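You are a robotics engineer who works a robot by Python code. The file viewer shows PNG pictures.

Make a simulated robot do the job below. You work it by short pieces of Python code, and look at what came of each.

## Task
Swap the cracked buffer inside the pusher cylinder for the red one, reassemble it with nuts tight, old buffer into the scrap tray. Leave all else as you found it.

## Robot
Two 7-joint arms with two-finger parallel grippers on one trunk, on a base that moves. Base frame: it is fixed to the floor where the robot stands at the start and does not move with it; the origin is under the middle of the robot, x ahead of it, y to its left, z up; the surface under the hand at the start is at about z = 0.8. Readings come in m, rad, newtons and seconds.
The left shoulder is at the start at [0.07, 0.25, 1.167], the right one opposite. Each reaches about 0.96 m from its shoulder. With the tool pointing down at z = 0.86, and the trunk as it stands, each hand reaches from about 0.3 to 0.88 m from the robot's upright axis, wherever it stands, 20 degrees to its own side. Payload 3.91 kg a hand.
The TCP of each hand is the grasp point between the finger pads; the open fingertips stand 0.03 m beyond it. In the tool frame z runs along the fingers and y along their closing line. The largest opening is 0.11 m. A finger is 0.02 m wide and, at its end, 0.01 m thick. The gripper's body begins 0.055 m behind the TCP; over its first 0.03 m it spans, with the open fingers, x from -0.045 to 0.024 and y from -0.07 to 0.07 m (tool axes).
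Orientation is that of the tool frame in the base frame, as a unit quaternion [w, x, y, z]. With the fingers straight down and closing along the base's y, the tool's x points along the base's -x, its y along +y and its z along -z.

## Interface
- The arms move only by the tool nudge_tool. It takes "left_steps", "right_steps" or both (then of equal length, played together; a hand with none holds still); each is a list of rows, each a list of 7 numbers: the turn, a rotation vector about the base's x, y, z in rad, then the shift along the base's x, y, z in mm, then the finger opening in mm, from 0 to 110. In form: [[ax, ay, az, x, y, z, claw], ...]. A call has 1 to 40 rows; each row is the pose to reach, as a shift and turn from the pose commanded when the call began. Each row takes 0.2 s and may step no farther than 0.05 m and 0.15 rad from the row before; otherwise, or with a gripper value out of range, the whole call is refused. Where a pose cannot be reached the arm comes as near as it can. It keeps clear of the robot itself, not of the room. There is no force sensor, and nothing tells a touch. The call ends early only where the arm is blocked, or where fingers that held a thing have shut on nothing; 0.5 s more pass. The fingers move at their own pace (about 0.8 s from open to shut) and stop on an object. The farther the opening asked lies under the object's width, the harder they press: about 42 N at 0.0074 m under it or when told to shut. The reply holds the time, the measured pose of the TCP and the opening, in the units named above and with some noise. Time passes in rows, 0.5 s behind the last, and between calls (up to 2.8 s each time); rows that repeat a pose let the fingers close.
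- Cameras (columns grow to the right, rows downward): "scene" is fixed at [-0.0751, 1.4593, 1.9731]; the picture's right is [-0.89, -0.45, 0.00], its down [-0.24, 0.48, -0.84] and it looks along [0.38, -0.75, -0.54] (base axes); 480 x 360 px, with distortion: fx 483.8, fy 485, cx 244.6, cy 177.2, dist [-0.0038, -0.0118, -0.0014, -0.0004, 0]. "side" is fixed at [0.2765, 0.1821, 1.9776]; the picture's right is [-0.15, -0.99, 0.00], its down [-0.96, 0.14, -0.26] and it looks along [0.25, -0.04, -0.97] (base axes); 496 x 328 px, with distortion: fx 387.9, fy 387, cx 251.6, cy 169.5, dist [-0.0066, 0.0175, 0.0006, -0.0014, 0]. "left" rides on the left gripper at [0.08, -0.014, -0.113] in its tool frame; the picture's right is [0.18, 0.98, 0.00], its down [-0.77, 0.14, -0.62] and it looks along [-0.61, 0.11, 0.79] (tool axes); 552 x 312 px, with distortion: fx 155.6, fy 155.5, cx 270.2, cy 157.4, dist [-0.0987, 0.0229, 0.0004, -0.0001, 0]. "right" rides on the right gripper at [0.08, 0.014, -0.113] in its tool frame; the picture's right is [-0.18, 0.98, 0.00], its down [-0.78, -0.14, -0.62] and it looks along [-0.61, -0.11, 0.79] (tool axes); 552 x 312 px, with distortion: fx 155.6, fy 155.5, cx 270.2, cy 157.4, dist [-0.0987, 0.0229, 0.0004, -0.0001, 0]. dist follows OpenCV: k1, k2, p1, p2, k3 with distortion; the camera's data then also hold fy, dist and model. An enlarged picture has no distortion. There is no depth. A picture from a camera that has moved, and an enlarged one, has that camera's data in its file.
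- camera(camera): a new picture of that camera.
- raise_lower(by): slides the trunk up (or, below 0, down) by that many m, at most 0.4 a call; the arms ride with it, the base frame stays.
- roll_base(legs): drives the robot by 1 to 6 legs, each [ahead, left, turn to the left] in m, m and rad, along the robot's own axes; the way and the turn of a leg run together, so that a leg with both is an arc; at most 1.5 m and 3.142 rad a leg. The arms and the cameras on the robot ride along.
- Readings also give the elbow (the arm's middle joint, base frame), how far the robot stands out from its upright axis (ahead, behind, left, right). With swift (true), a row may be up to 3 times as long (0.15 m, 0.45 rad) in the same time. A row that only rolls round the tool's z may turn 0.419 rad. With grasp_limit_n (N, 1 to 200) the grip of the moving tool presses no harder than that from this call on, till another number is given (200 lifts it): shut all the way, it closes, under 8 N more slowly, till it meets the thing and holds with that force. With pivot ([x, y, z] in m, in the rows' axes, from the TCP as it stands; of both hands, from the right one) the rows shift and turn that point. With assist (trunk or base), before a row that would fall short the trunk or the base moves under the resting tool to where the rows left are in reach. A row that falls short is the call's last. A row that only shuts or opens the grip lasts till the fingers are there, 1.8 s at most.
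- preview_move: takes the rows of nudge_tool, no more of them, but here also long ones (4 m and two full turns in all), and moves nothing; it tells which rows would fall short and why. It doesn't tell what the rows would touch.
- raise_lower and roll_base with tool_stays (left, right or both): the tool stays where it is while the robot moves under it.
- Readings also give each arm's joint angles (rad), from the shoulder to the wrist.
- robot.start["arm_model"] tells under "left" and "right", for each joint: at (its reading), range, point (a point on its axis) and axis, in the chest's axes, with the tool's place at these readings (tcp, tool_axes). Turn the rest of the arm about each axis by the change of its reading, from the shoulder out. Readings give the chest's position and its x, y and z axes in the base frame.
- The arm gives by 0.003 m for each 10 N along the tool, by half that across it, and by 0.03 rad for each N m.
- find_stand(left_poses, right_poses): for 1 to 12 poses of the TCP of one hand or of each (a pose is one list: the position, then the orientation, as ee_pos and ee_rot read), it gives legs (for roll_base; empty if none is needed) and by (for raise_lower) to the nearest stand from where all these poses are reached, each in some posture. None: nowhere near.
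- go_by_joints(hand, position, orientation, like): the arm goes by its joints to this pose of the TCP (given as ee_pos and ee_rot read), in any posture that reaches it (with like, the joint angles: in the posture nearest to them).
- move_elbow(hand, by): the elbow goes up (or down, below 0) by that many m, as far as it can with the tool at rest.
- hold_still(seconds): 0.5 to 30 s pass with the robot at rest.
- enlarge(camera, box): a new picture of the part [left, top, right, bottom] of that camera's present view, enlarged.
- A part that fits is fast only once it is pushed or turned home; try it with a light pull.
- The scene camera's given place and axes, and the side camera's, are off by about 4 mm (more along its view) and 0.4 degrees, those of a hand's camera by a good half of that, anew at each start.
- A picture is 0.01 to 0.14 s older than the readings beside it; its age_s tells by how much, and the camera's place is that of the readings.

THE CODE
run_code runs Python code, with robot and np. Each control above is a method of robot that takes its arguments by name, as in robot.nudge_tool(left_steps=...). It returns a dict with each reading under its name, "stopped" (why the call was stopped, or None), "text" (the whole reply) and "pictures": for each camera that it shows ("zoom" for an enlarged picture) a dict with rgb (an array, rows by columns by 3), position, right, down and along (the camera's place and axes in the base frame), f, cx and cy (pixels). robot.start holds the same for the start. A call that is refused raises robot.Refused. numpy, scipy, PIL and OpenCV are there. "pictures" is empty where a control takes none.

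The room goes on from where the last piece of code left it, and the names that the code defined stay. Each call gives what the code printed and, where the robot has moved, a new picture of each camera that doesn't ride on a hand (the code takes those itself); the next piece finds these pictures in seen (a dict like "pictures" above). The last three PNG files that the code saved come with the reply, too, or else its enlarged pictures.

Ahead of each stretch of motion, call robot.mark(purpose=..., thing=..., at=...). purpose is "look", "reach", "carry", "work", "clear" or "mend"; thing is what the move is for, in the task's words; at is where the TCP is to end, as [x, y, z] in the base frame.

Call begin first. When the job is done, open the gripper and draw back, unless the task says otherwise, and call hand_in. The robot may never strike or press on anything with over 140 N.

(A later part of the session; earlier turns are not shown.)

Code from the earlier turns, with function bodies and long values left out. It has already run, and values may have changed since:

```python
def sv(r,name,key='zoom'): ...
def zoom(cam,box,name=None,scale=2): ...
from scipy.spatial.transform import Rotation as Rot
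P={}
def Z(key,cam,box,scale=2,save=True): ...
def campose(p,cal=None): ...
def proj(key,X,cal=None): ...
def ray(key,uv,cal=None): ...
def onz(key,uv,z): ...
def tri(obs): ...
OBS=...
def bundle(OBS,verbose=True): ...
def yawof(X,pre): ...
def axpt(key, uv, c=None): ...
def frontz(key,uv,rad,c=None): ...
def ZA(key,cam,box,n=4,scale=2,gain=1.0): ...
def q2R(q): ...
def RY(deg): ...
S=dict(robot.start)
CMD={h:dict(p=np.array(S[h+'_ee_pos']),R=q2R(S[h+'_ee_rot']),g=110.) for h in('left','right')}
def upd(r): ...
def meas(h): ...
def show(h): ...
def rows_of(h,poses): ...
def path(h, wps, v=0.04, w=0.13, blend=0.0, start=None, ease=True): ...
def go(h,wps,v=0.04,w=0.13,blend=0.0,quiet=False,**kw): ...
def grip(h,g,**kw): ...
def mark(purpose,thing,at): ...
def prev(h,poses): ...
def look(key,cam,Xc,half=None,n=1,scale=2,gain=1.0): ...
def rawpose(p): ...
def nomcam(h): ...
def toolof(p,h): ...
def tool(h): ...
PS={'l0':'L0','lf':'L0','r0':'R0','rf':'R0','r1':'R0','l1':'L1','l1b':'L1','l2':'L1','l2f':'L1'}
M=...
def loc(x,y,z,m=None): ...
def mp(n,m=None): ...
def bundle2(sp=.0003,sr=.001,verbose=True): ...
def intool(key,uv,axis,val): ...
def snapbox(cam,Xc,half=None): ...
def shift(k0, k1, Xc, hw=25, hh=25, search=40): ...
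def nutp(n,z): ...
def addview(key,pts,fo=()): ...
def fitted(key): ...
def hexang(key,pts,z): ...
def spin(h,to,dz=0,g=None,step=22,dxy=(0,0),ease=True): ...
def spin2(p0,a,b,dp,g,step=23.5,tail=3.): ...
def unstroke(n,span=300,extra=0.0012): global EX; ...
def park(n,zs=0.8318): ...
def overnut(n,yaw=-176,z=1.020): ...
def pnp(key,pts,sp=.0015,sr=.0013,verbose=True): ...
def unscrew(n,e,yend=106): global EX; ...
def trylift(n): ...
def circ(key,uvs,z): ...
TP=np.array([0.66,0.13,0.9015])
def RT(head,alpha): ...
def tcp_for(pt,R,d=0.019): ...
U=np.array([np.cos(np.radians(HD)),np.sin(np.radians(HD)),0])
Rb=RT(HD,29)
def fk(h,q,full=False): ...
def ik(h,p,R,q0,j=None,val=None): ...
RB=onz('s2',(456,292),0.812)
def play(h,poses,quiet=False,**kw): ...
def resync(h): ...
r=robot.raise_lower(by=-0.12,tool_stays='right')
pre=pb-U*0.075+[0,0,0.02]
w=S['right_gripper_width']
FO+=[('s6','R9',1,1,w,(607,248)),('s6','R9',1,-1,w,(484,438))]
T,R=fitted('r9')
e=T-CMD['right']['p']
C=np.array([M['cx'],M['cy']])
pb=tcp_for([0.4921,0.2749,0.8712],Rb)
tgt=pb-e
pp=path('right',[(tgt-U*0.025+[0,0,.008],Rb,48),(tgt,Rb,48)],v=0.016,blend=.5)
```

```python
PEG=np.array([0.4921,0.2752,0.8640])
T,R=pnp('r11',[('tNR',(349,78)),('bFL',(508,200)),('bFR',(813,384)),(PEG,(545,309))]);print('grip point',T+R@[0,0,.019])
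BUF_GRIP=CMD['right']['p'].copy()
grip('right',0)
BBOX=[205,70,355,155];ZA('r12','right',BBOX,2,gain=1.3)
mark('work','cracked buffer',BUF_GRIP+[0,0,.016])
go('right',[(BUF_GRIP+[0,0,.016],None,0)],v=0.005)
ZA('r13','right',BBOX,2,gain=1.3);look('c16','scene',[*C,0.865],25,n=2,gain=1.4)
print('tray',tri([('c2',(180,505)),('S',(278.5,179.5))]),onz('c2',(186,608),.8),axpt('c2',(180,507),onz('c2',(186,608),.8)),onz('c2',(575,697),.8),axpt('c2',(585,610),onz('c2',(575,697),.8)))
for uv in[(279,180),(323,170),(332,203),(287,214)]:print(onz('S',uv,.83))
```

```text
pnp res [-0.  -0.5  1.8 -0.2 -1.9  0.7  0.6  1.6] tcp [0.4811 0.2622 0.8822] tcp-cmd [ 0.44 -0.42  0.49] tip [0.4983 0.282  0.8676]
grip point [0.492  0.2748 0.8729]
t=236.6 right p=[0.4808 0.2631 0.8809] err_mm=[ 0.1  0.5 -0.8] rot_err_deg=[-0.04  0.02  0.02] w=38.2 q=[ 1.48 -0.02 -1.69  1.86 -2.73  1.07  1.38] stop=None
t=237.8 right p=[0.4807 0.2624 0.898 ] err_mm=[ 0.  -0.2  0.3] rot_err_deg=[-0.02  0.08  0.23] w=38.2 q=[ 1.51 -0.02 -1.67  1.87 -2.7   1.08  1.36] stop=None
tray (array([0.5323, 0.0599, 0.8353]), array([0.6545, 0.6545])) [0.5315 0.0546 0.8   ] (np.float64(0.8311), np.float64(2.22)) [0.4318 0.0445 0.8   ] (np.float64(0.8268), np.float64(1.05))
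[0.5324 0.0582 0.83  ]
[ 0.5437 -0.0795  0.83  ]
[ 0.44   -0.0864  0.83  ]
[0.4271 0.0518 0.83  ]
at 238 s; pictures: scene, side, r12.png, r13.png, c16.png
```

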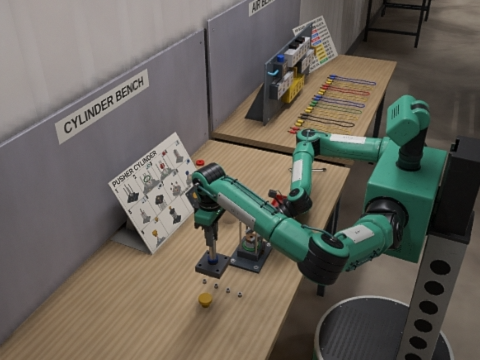

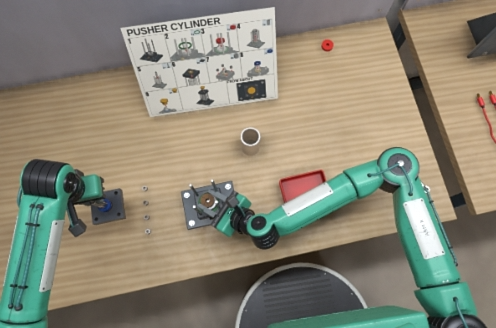

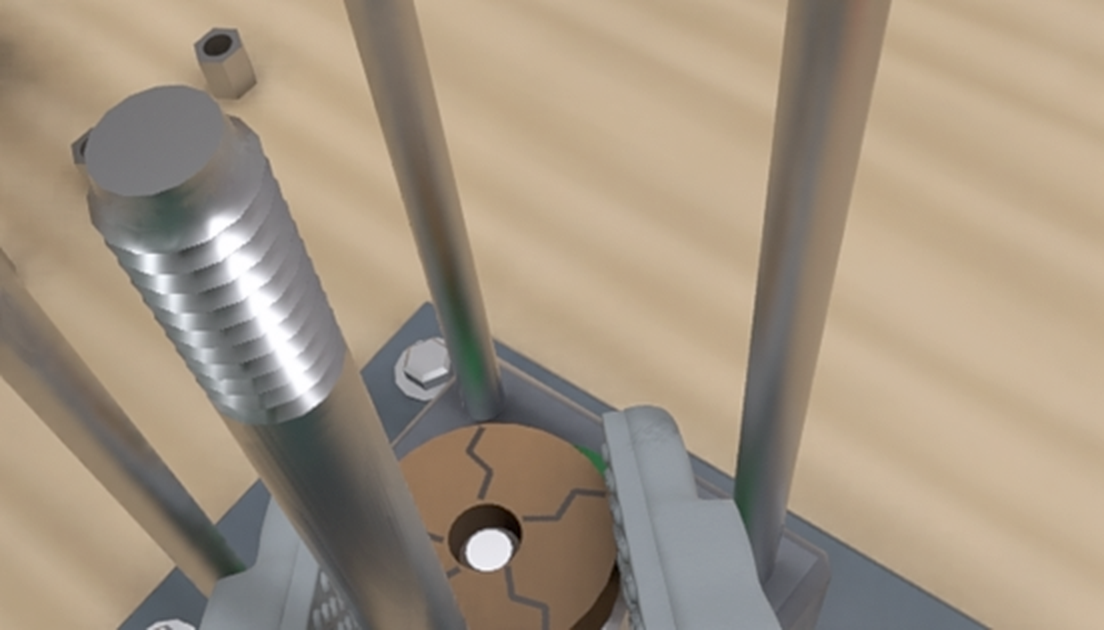

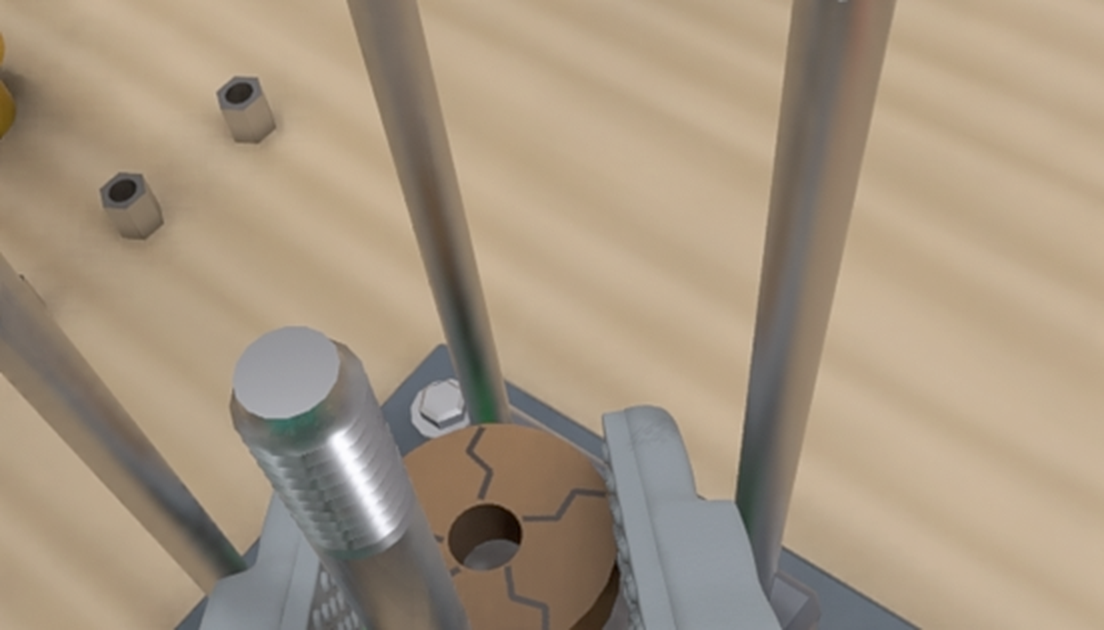

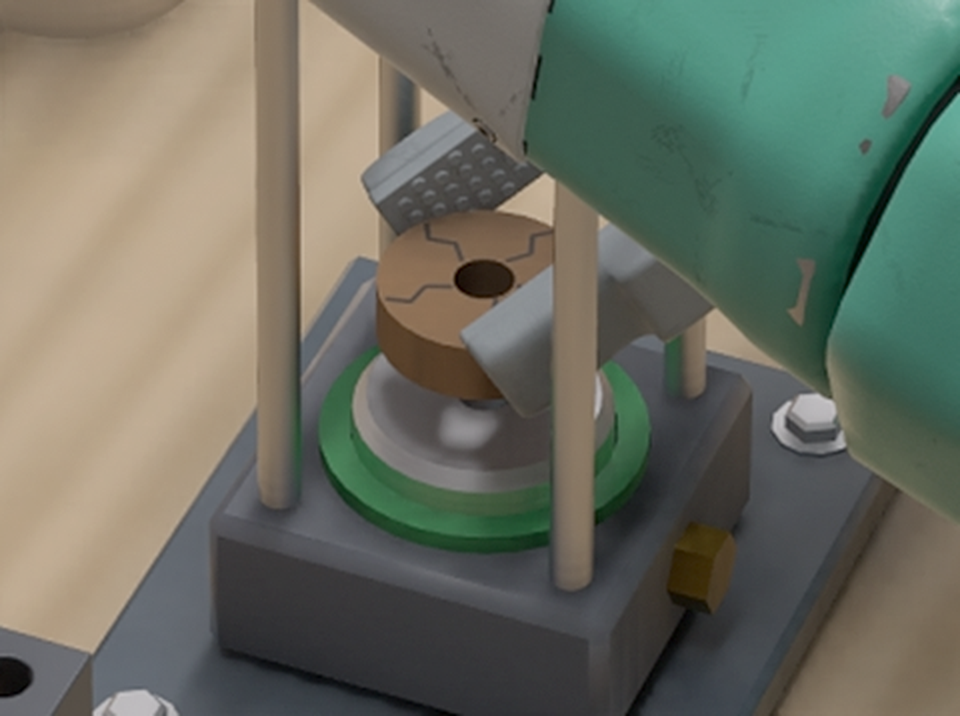

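```python
Rt=RT(30,48);pt=tcp_for([0.492,-0.008,0.8266],Rt)
mark('carry','cracked buffer into the scrap tray',pt)
pp=path('right',[(BUF_GRIP+[0,0,.135]-U*.003,None,0)],v=0.022,ease=False)
pp+=path('right',[(BUF_GRIP+[0,0,.16]-U*.005,None,0),([0.478,0.17,1.03],RT(42,36),0),(pt+[0,0.005,.11],Rt,0),(pt+[0,0,.025],None,0)],v=0.035,blend=0.8,start=pp[-1],ease=False)
pp+=[(pt+[0,0,d],Rt,0) for d in(.012,.004,0)]
tx=prev('right',pp);print(tx);assert 'every row' in tx
play('right',pp);print(S['right_elbow'])
look('r14','right',[0.492,-0.008,0.82],140,gain=1.3);look('l23','left',[0.47,0,0.86],46,gain=1.4);look('s8','side',RB,25,n=3)
```

```text
every row is in reach
t=243.1 right p=[ 0.4815 -0.0146  0.8403] err_mm=[ 0.5 -0.2 -0.4] rot_err_deg=[ 0.21 -0.18 -0.01] w=38.2 q=[ 1.48  0.56 -1.7   2.31 -2.47  1.29  1.38] stop=None
[0.4167, -0.4474, 1.011]
at 243 s; pictures: scene, side, r14.png, l23.png, s8.png
```

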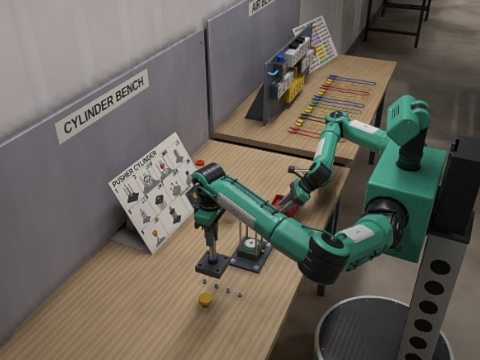

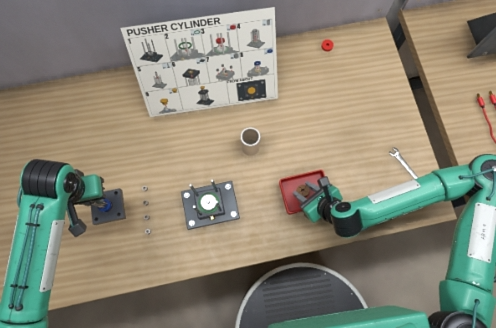

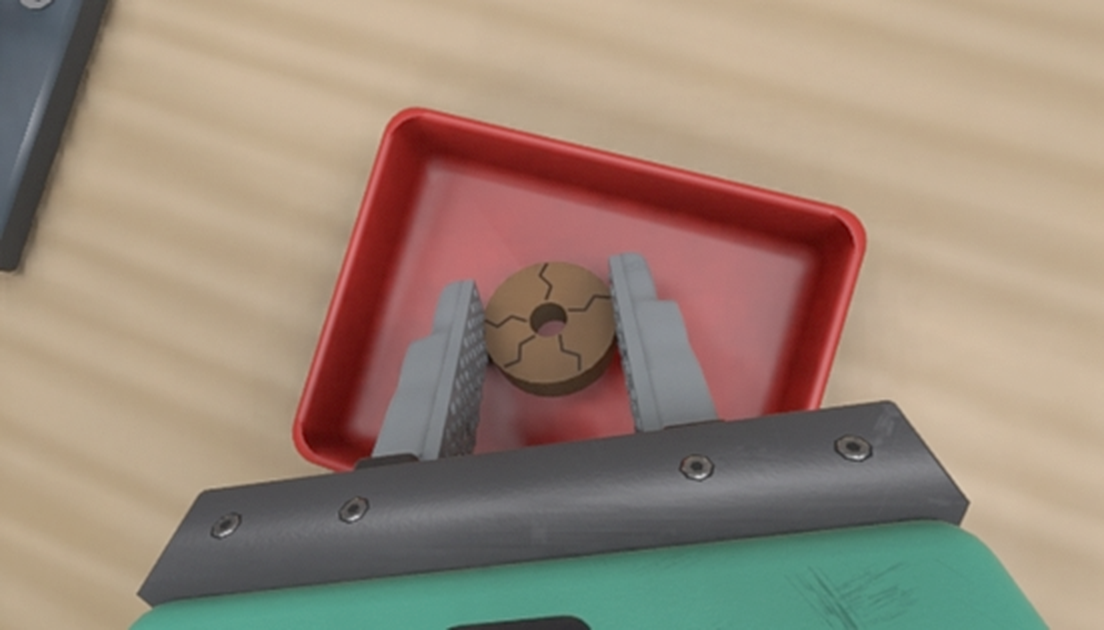

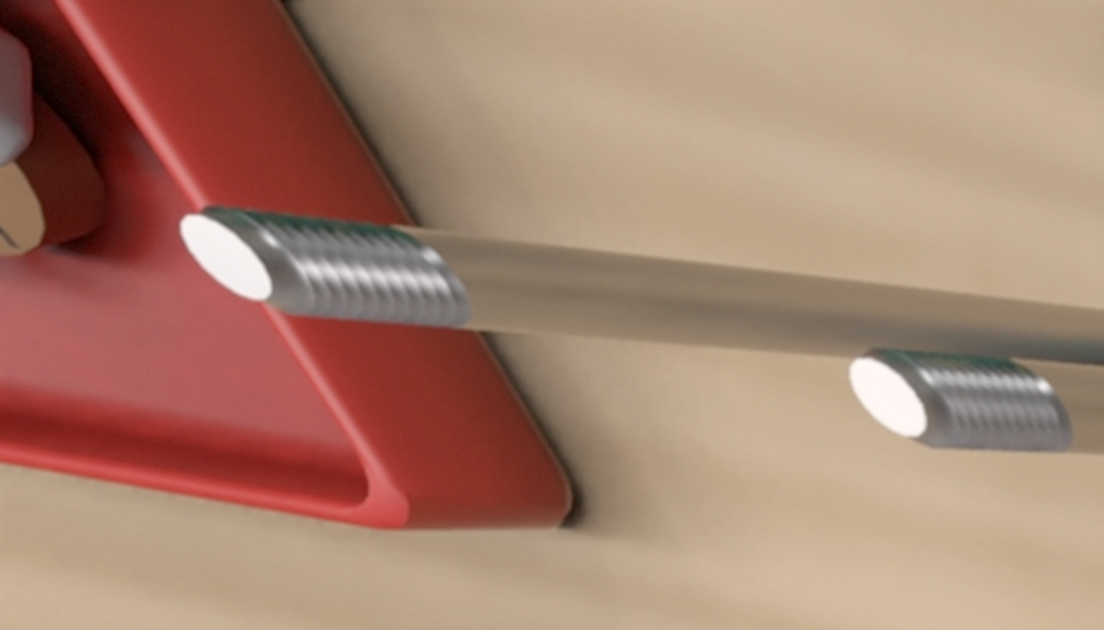

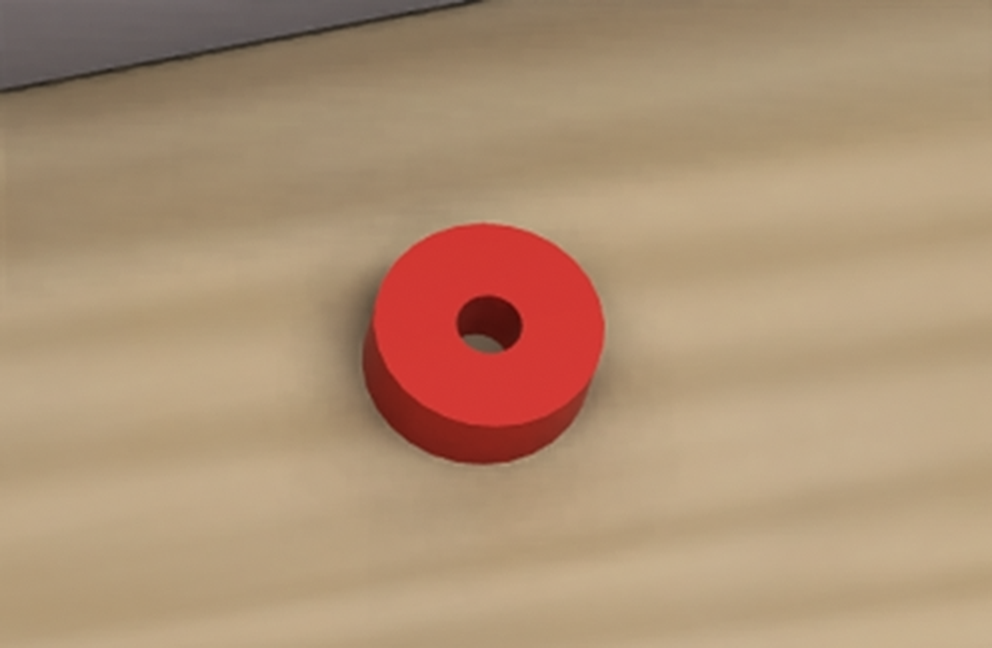

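```python
RB=onz('s8',(489,324),.812);print(RB)
Rr=RT(4,29);pr=tcp_for([RB[0],RB[1],0.8165],Rr);Ur=np.array([np.cos(.07),np.sin(.07),0]);prr=pr-Ur*.025+[0,0,.025]
pp=path('right',[(pt+[0,-.005,.07],None,56),([0.70,-0.15,0.93],RT(12,36),58),(prr-Ur*.05+[0,0,.035],Rr,58),(prr,None,58)],v=0.042,blend=1.0)
tx=prev('right',pp);print(tx);assert 'every row' in tx
mark('clear','cracked buffer',pt+[0,0,.07]);grip('right',54,quiet=True)
mark('reach','red buffer',pr)
play('right',pp);print(S['right_elbow'])
look('r15','right',RB,80,gain=1.3);look('c17','scene',RB,25,n=2,gain=1.4);look('s9','side',RB,30,n=2)
```

```text
[ 0.9789 -0.185   0.812 ]
every row is in reach
t=247.5 right p=[ 0.9387 -0.1884  0.8502] err_mm=[ 1.3 -0.5 -0.5] rot_err_deg=[-0.06 -0.08 -0.05] w=59.2 q=[ 1.44  0.38 -1.6   0.93 -2.46  0.59  1.  ] stop=None
[0.4481, -0.3782, 0.9969]
at 248 s; pictures: scene, side, r15.png, c17.png, s9.png
```

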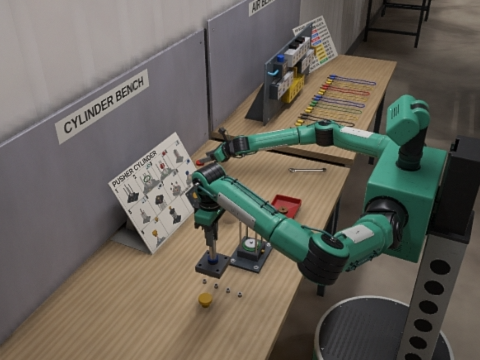

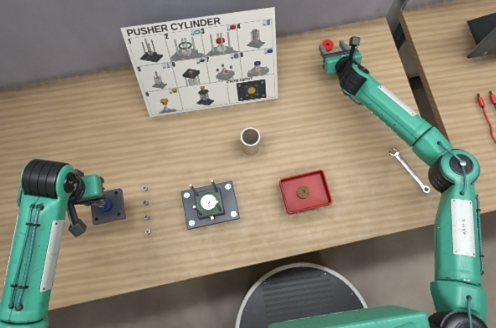

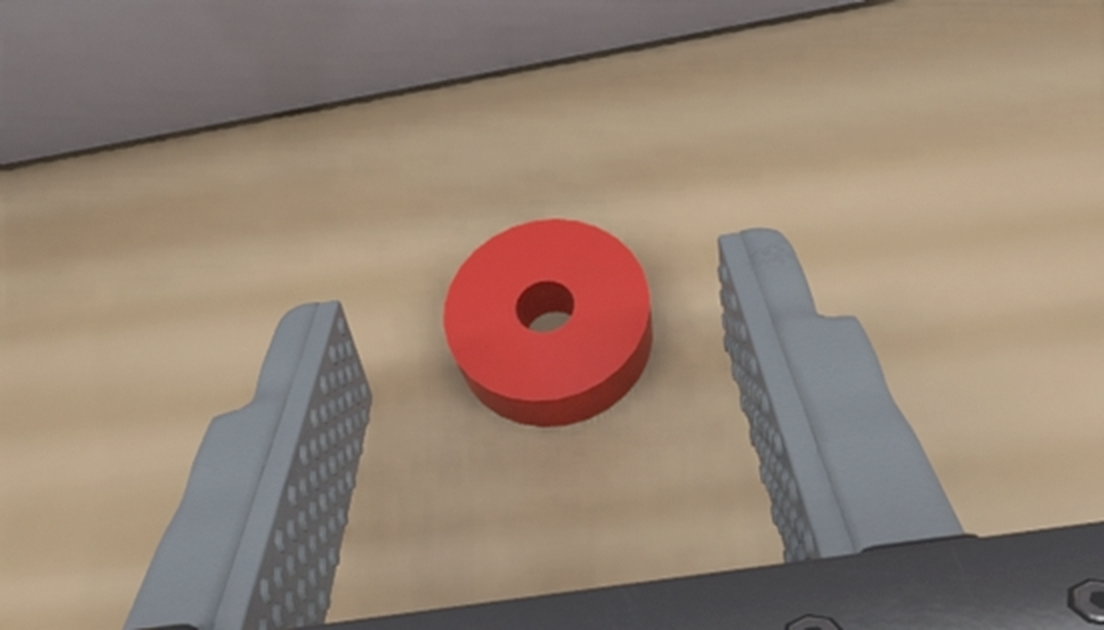

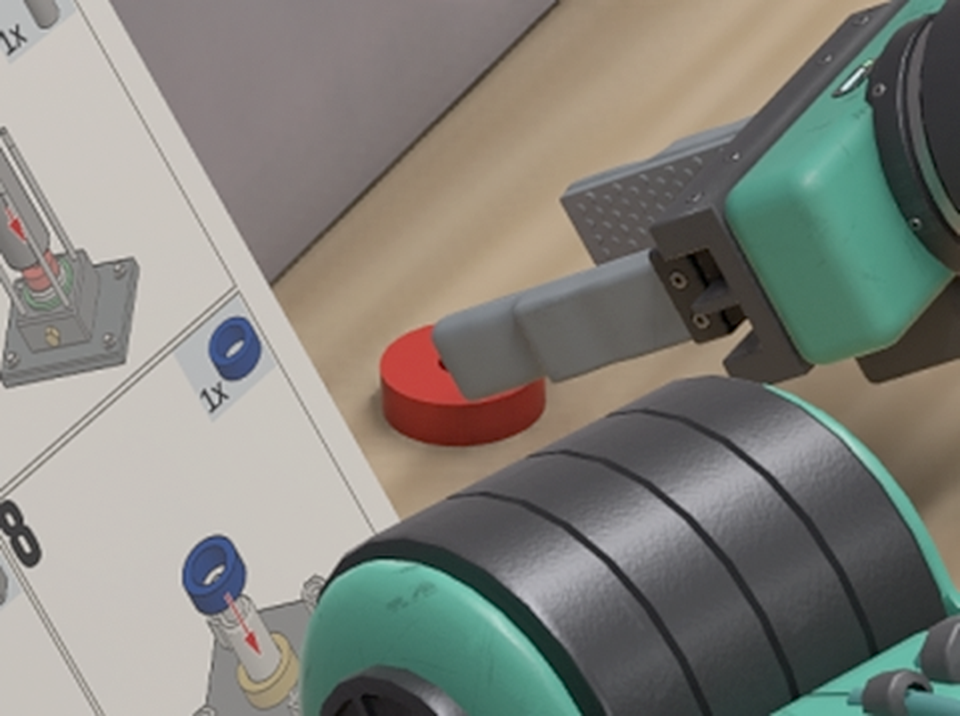

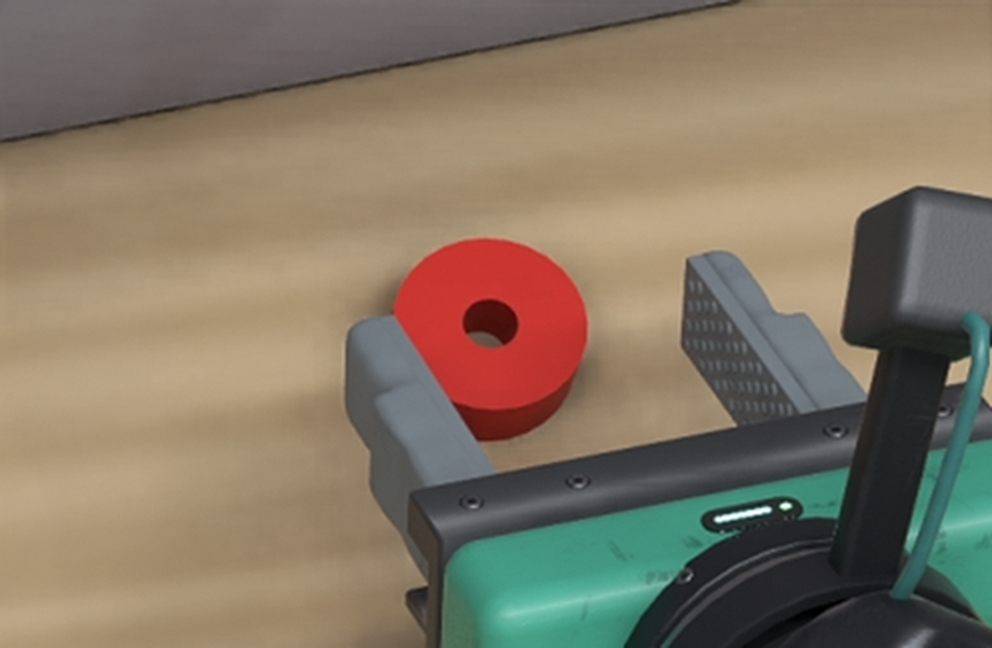

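```python
t,R=toolof(P['r15'],'right');print(t,meas('right')[0],CMD['right']['p'])
b=onz('r15',(545,306),.812);print(b,b-t,circ('r15',[(444,318),(650,300),(557,219),(535,400)],.812))
b2=tri([('s9',(490,323)),('c17',(463,363))]);f=tri([('s9',(686,260)),('c17',(560,200))]);print(b2,f,t+R@[.0095,.0296+.0008,.0296])
print('buffer rel. tcp by fixed cams',b2[0]-(f[0]-R@[.0095,.0304,.0296]))
```

```text
[ 0.9393 -0.1878  0.8509] [ 0.9387 -0.1884  0.8502] [ 0.9374 -0.1879  0.8507]
[ 0.983  -0.1843  0.812 ] [ 0.0437  0.0035 -0.0389] (array([ 0.9829, -0.1844]), np.float64(0.019967904495281304))
(array([ 0.9807, -0.1853,  0.8106]), array([0.7465, 0.7465])) (array([ 0.97  , -0.2168,  0.8427]), array([1.0483, 1.0483])) [ 0.9718 -0.216   0.8449]
buffer rel. tcp by fixed cams [ 0.0433  0.0033 -0.0381]
at 248 s; pictures: none, as the robot has not moved
```

```python
tgt=CMD['right']['p']+np.array([0.0435,0.0034,-0.0386])-(Rr.as_matrix()[:,2]*.019+[0,0,-.0038])
mark('reach','red buffer',tgt)
go('right',[(tgt+[0,0,.008]-Ur*.004,None,54),(tgt,None,52)],v=0.012)
BB=[205,100,345,179];ZA('r16','right',BB,2,gain=1.3)
grip('right',0)
ZA('r17','right',BB,2,gain=1.3);look('c17','scene',RB,25,n=2,gain=1.4)
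```

```text
t=249.7 right p=[ 0.9654 -0.1848  0.8249] err_mm=[ 1.   0.9 -0.2] rot_err_deg=[-0.13  0.17  0.05] w=53.0 q=[ 1.41  0.26 -1.61  0.69 -2.36  0.48  0.87] stop=None
t=250.6 right p=[ 0.9652 -0.1849  0.8246] err_mm=[ 0.8  0.8 -0.5] rot_err_deg=[-0.1  -0.09 -0.21] w=37.9 q=[ 1.41  0.26 -1.61  0.69 -2.37  0.48  0.88] stop=None
at 251 s; pictures: scene, side, r16.png, r17.png, c17.png
```

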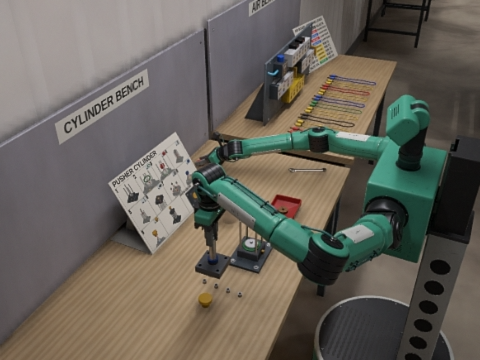

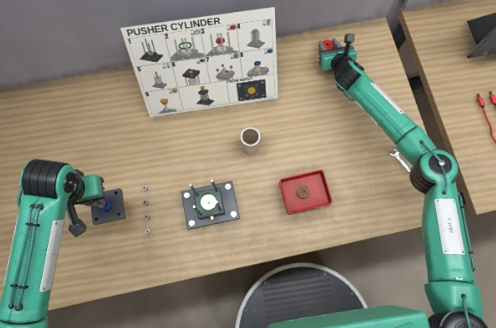

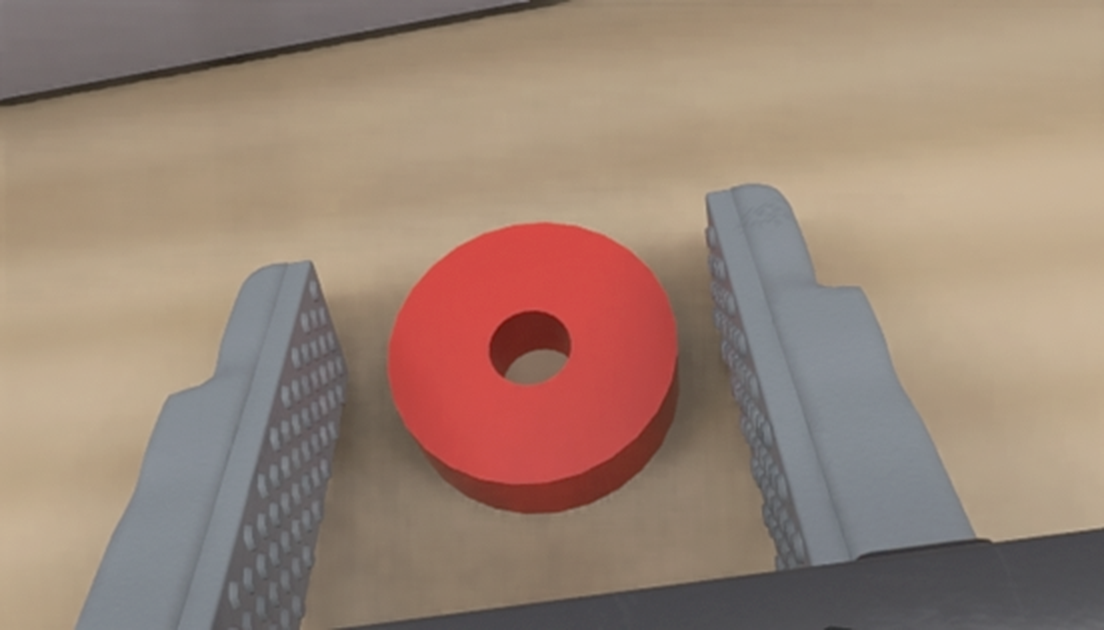

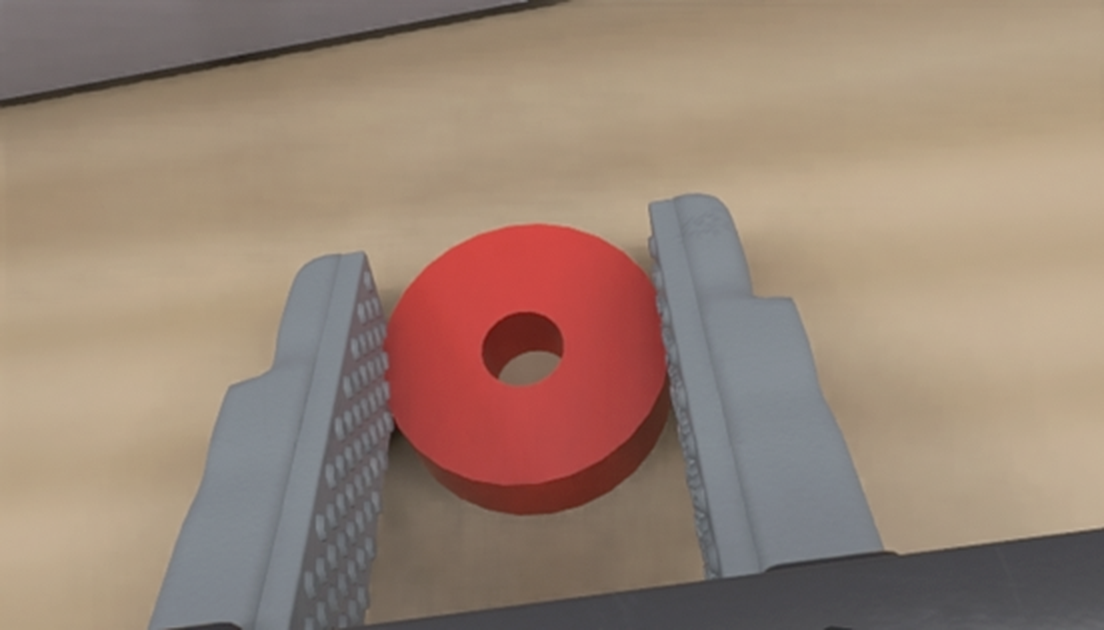

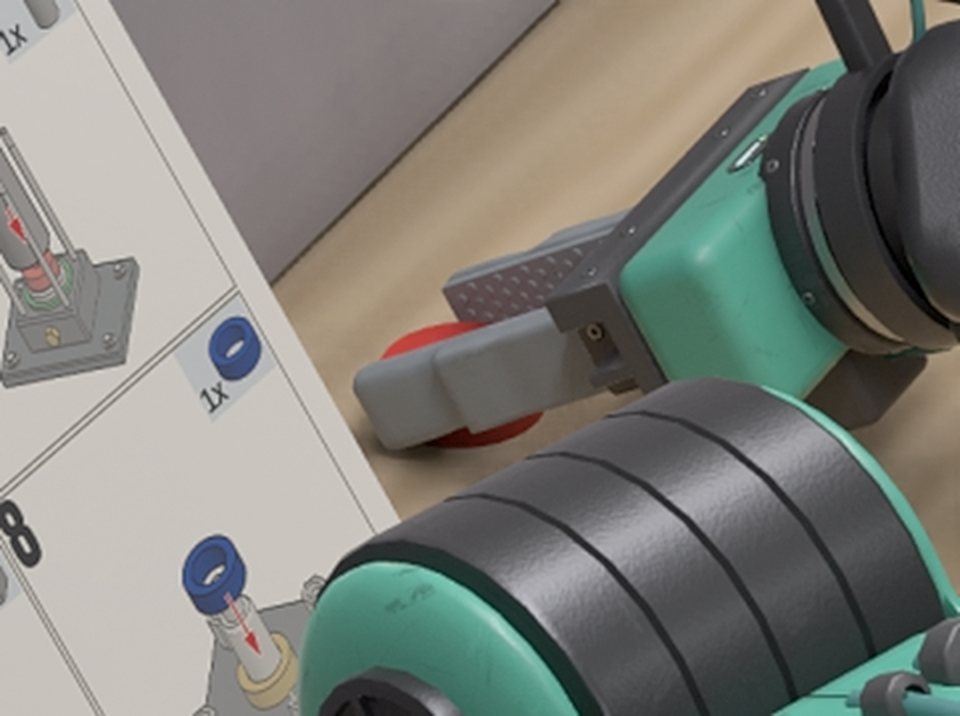

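```python
def rel_level(key,uvs,hole,Rnom):
    # buffer top centre relative to the TCP, in axes (along heading, left, up), using its known 40 mm diameter
    t,R=toolof(P[key],'right');L=RT(0,29).as_matrix()
    def pts(z,uvs):
        out=[]
        for uv in uvs:
            c,d=ray(key,uv);c=L@R.T@(c-t);d=L@R.T@d;out.append(c+d*(z-c[2])/d[2])
        return np.array(out)
    return pts
fo=rel_level('r13',None,None,None);fn=rel_level('r17',None,None,None)
ho=fo(-.0141,[(485,536)])[0];hn=fn(-.0131,[(523,349)])[0];print(ho,hn)
V=np.array([-U[1],U[0],0]);d=hn-ho
SEAT=BUF_GRIP-(U*d[0]+V*d[1]+[0,0,d[2]]);print(SEAT-BUF_GRIP)
p=CMD['right']['p']
pp=path('right',[(p+[-.01,0,.06],None,0),([0.72,-0.14,0.98],RT(16,29),0),([0.52,0.11,1.04],RT(40,29),0),(SEAT+[0,-.005,.165],Rb,0),(SEAT+[0,0,.14],Rb,0)],v=0.04,blend=0.9)
tx=prev('right',pp);print(tx);assert 'every row' in tx
mark('carry','red buffer',SEAT)
play('right',pp);print(S['right_elbow'])
ZA('r18','right',BB,2,gain=1.3);look('s9','side',[*C,.98],35,n=2)
```

```text
[ 0.0178  0.0001 -0.0141] [ 0.0154 -0.     -0.0131]
[ 0.0015  0.0019 -0.001 ]
every row is in reach
t=255.6 right p=[0.4824 0.2667 1.0201] err_mm=[ 0.2  2.1 -0.6] rot_err_deg=[ 0.2   0.24 -0.03] w=37.9 q=[ 1.72 -0.02 -1.51  1.86 -2.41  1.11  1.29] stop=None
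[0.4654, -0.2227, 1.1076]
at 256 s; pictures: scene, side, r18.png, s9.png
```

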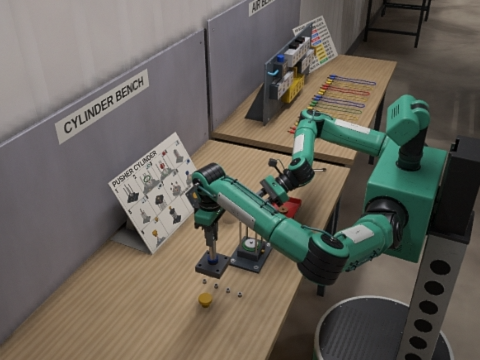

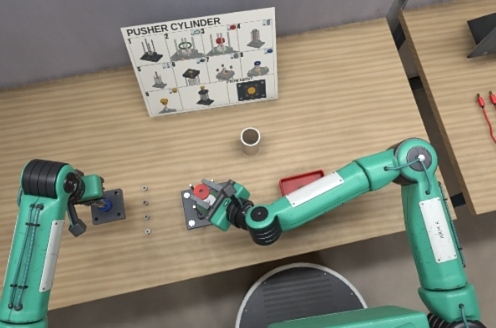

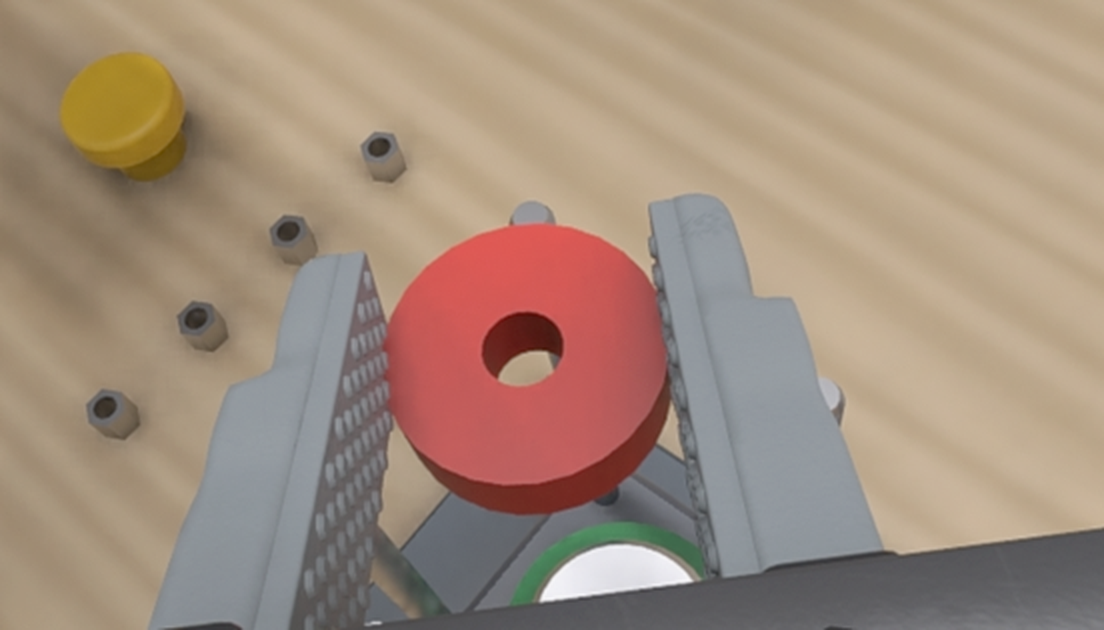

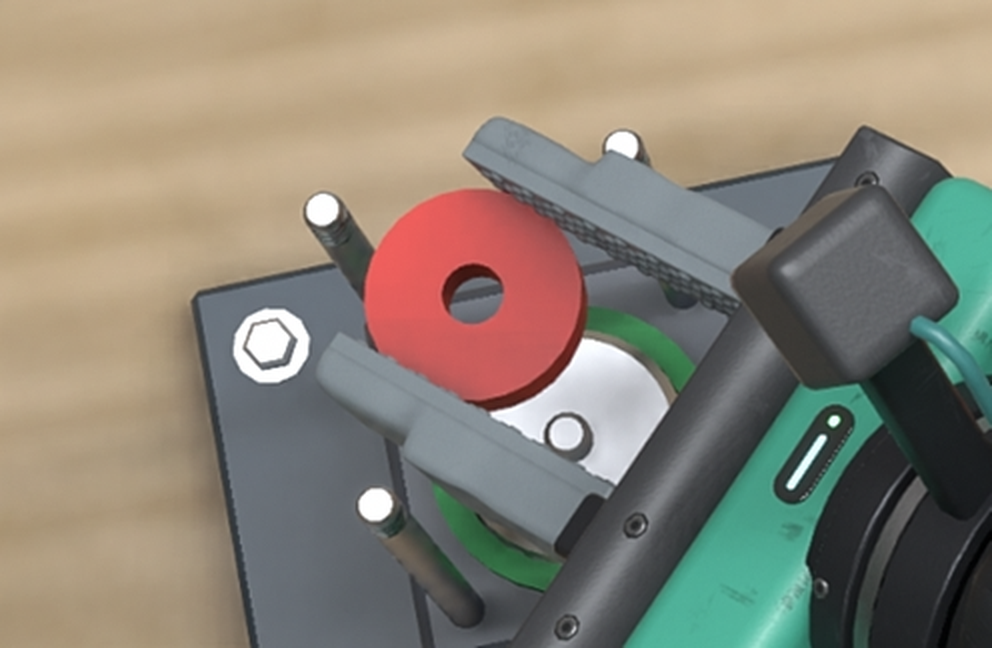

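```python
b=onz('s9',(472,293),1.0075);print(b,(b[:2]-PEG[:2])*1000);assert np.linalg.norm(b[:2]-PEG[:2])<.003
pp=path('right',[(SEAT+[0,0,.12]-U*.002,None,0),(SEAT+[0,0,.04]-U*.001,None,0),(SEAT+[0,0,.0125],None,0)],v=0.02)
tx=prev('right',pp);assert 'every row' in tx
play('right',pp)
ZA('r19','right',BB,2,gain=1.3);look('s9','side',[*C,.87],22,n=3,gain=1.2);look('c18','scene',[*C,0.865],25,n=2,gain=1.4)
```

```text
[0.4928 0.2771 1.0075] [0.6553 1.9266]
t=257.8 right p=[0.4823 0.2646 0.8935] err_mm=[0.1 0.  0.3] rot_err_deg=[0.3  0.12 0.13] w=37.9 q=[ 1.52 -0.03 -1.69  1.86 -2.7   1.06  1.39] stop=None
at 258 s; pictures: scene, side, r19.png, s9.png, c18.png
```

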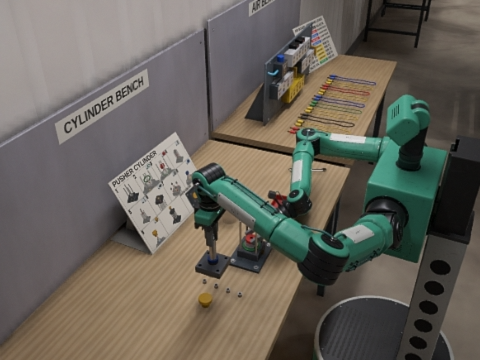

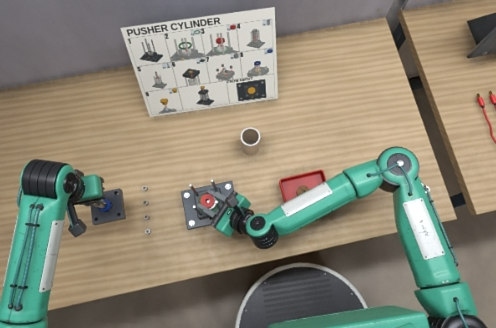

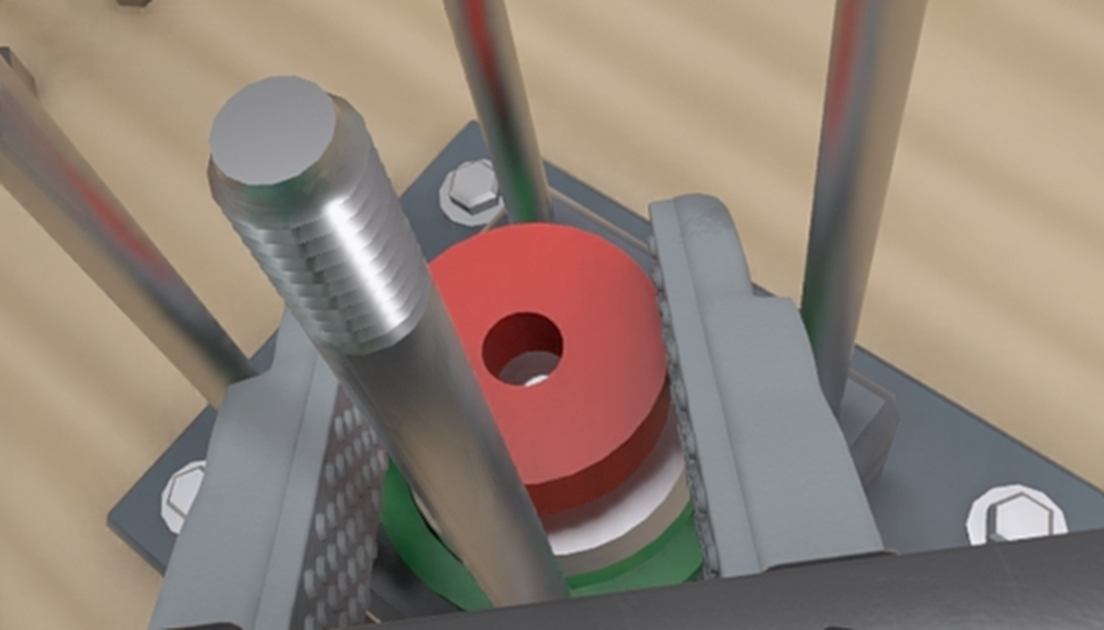

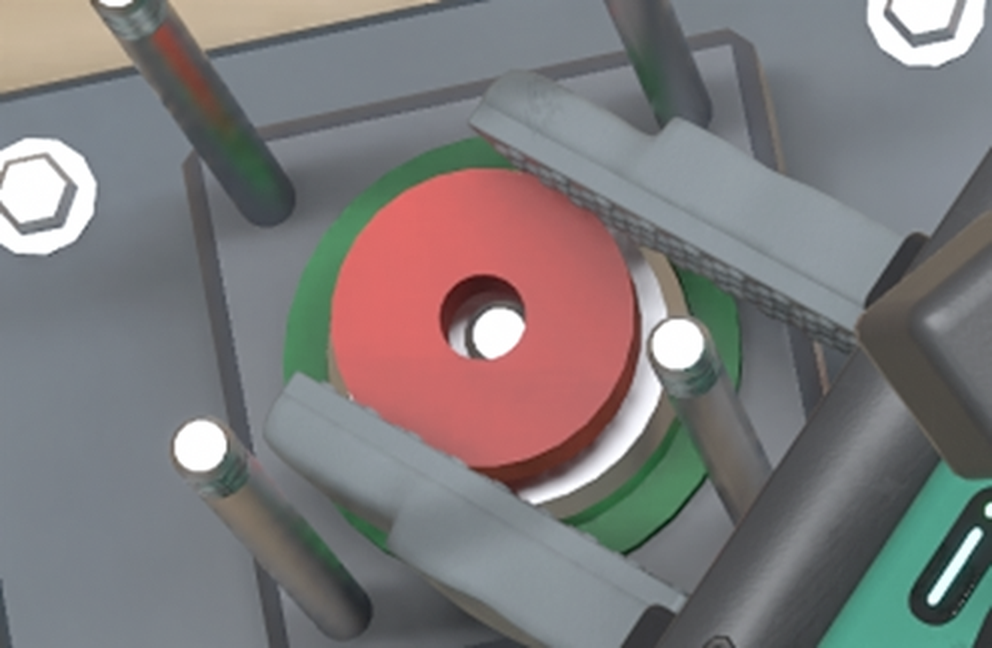

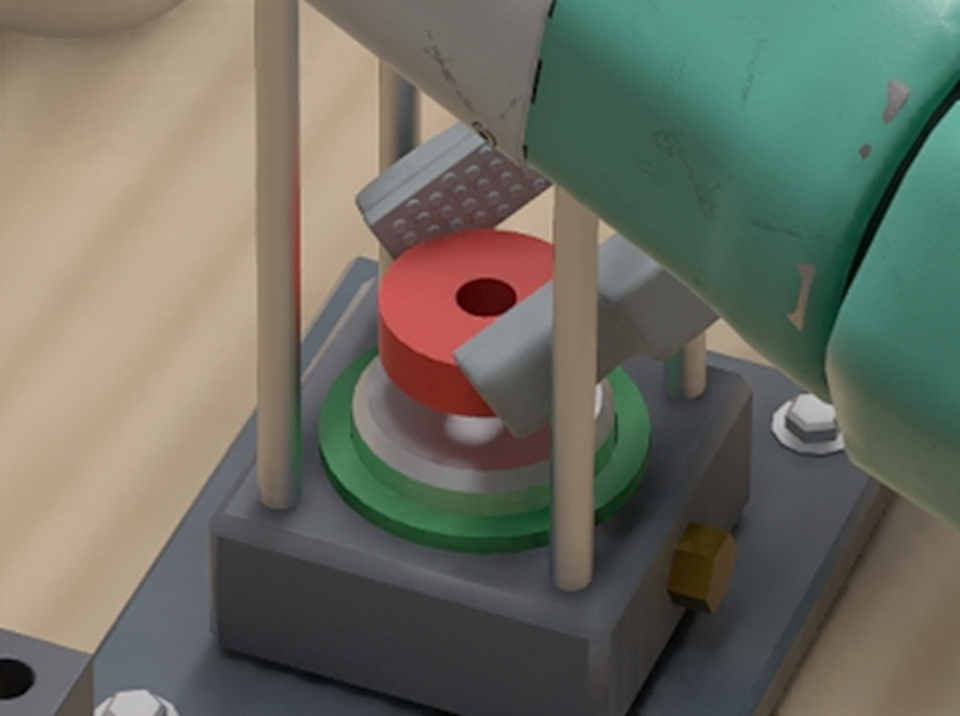

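```python
b,_=tri([('s9',(483,316)),('c18',(486,297))]);g,_=tri([('c13',(483,341)),('s5',(497,323))]);o,_=tri([('c13',(484,324)),('s5',(496,318))]);print(b,g,o,(b-g)*1000)
e=b-g;assert np.linalg.norm(e[:2])<.002
p=CMD['right']['p']-[e[0],e[1],0];tgt=p-[0,0,b[2]-o[2]+.0012]
mark('work','red buffer onto its peg',tgt)
go('right',[(p-[0,0,.002],None,0),(tgt,None,0)],v=0.004)
ZA('r19','right',BB,2,gain=1.3);look('s9','side',[*C,.87],22,n=3,gain=1.2);look('c18','scene',[*C,0.865],25,n=2,gain=1.4)
```

```text
[0.4915 0.2756 0.8796] [0.4921 0.2752 0.8641] [0.4921 0.275  0.868 ] [-0.5061  0.3225 15.5498]
t=259.4 right p=[0.4817 0.2647 0.881 ] err_mm=[-1.   0.4  0.7] rot_err_deg=[ 0.26 -0.01  0.05] w=37.9 q=[ 1.5  -0.03 -1.71  1.86 -2.73  1.06  1.41] stop=None
at 259 s; pictures: scene, side, r19.png, s9.png, c18.png
```

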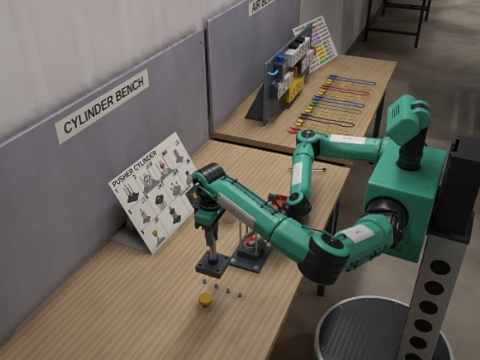

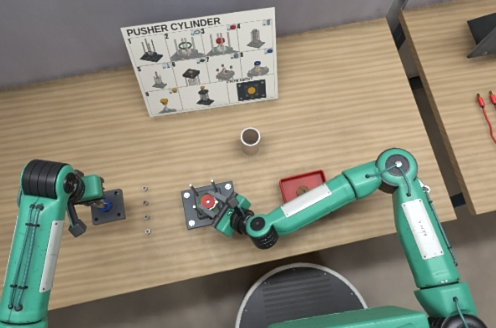

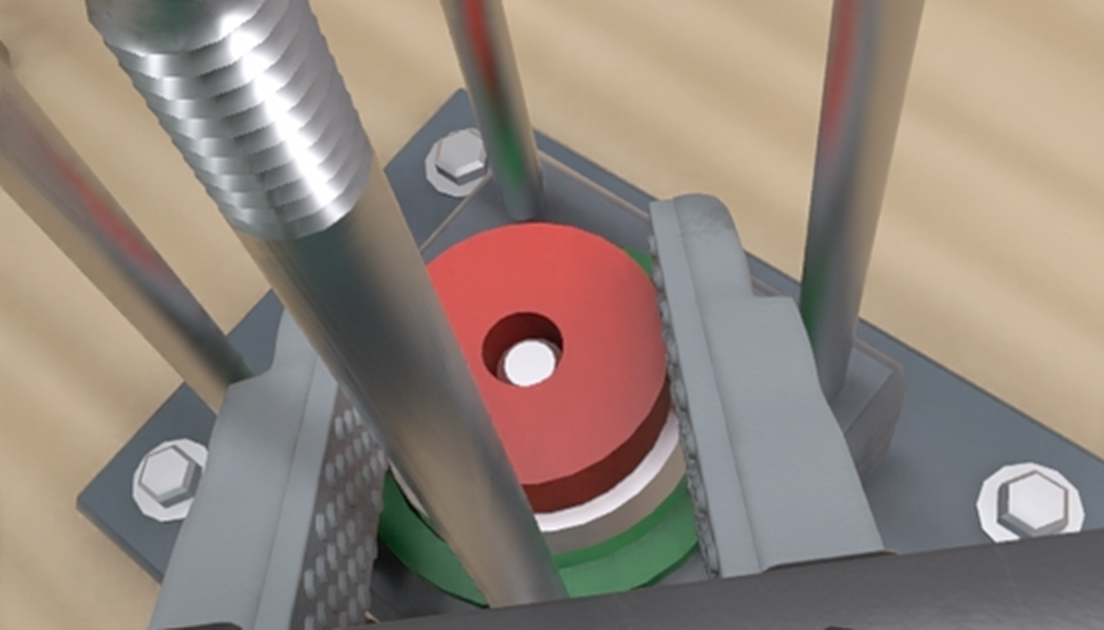

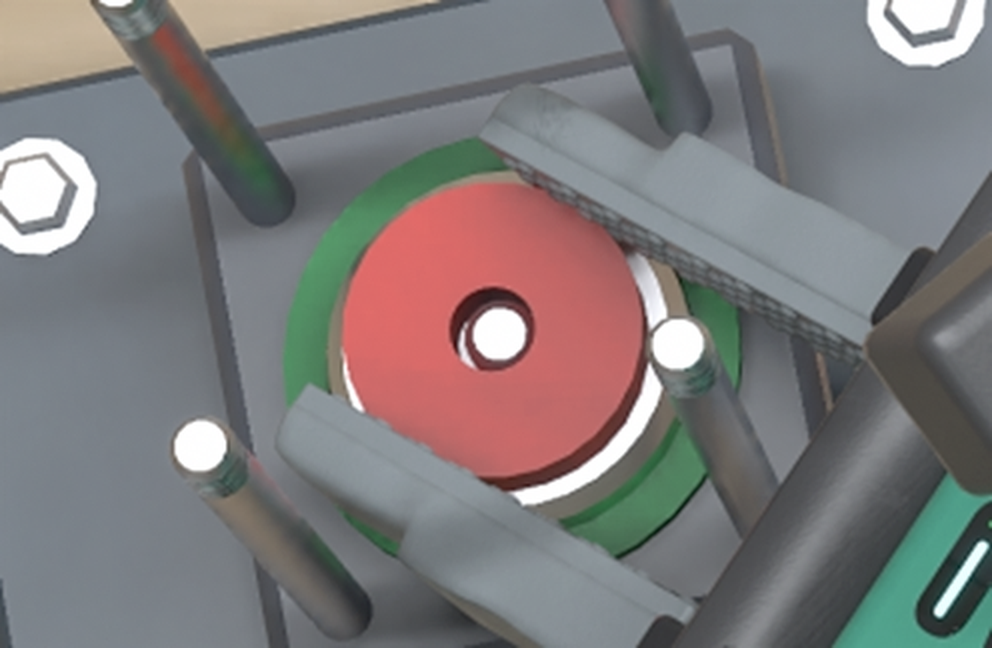

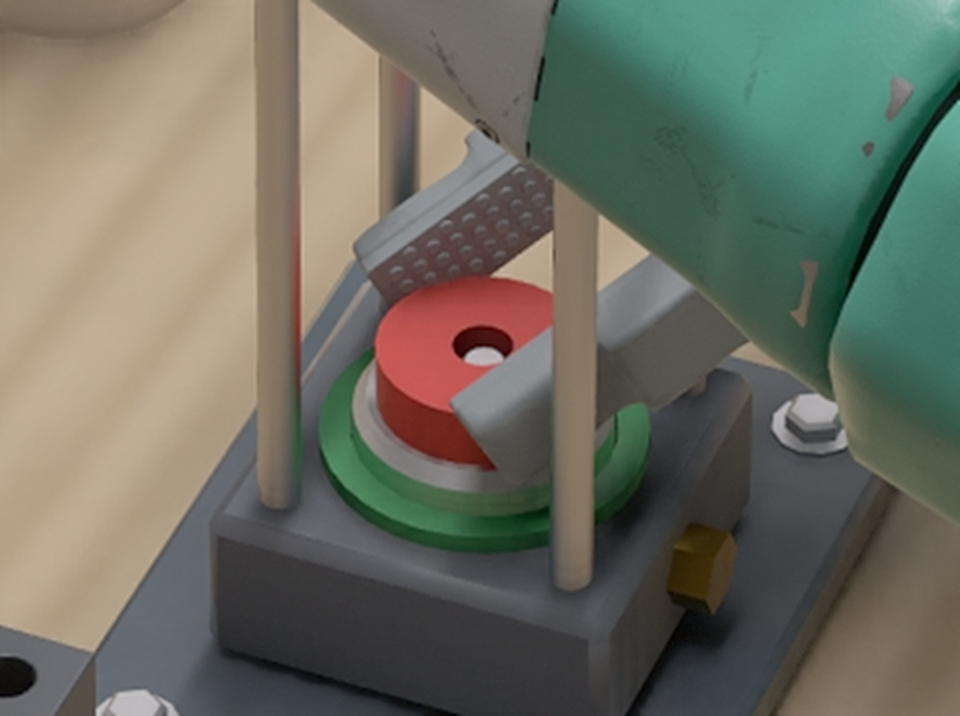

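```python
p=CMD['right']['p'];out=p-U*.085+[0,0,.025]
pp=path('right',[(p-U*.02+[0,0,.009],None,48),(out,None,48)],v=0.025)
tx=prev('right',pp);assert 'every row' in tx,tx
mark('clear','red buffer',out);grip('right',48,quiet=True)
play('right',pp)
look('c18','scene',[*C,0.865],25,n=2,gain=1.4)
mark('reach','cylinder tube',TP)
r=robot.raise_lower(by=0.12);upd(r)
for h in CMD:CMD[h]['p']=CMD[h]['p']+[0,0,.12];show(h)
look('s10','side',[.657,.126,.9],30,n=2)
```

```text
t=262.4 right p=[0.4258 0.2006 0.9052] err_mm=[-1.   0.4 -0.1] rot_err_deg=[0.15 0.22 0.06] w=48.0 q=[ 1.52  0.08 -1.69  2.13 -2.74  1.21  1.47] stop=None
t=264.4 left p=[0.498  0.5289 1.1983] err_mm=[-2.  -1.1 -1.7] rot_err_deg=[0.11 0.12 0.01] w=19.1 q=[-0.33  1.97  0.57  1.66  1.97 -1.73  0.37] stop=None
t=264.4 right p=[0.4266 0.2027 1.0254] err_mm=[-0.2  2.5  0.1] rot_err_deg=[0.15 0.22 0.06] w=48.0 q=[ 1.53  0.08 -1.7   2.13 -2.74  1.21  1.47] stop=None
at 264 s; pictures: scene, side, c18.png, s10.png
```

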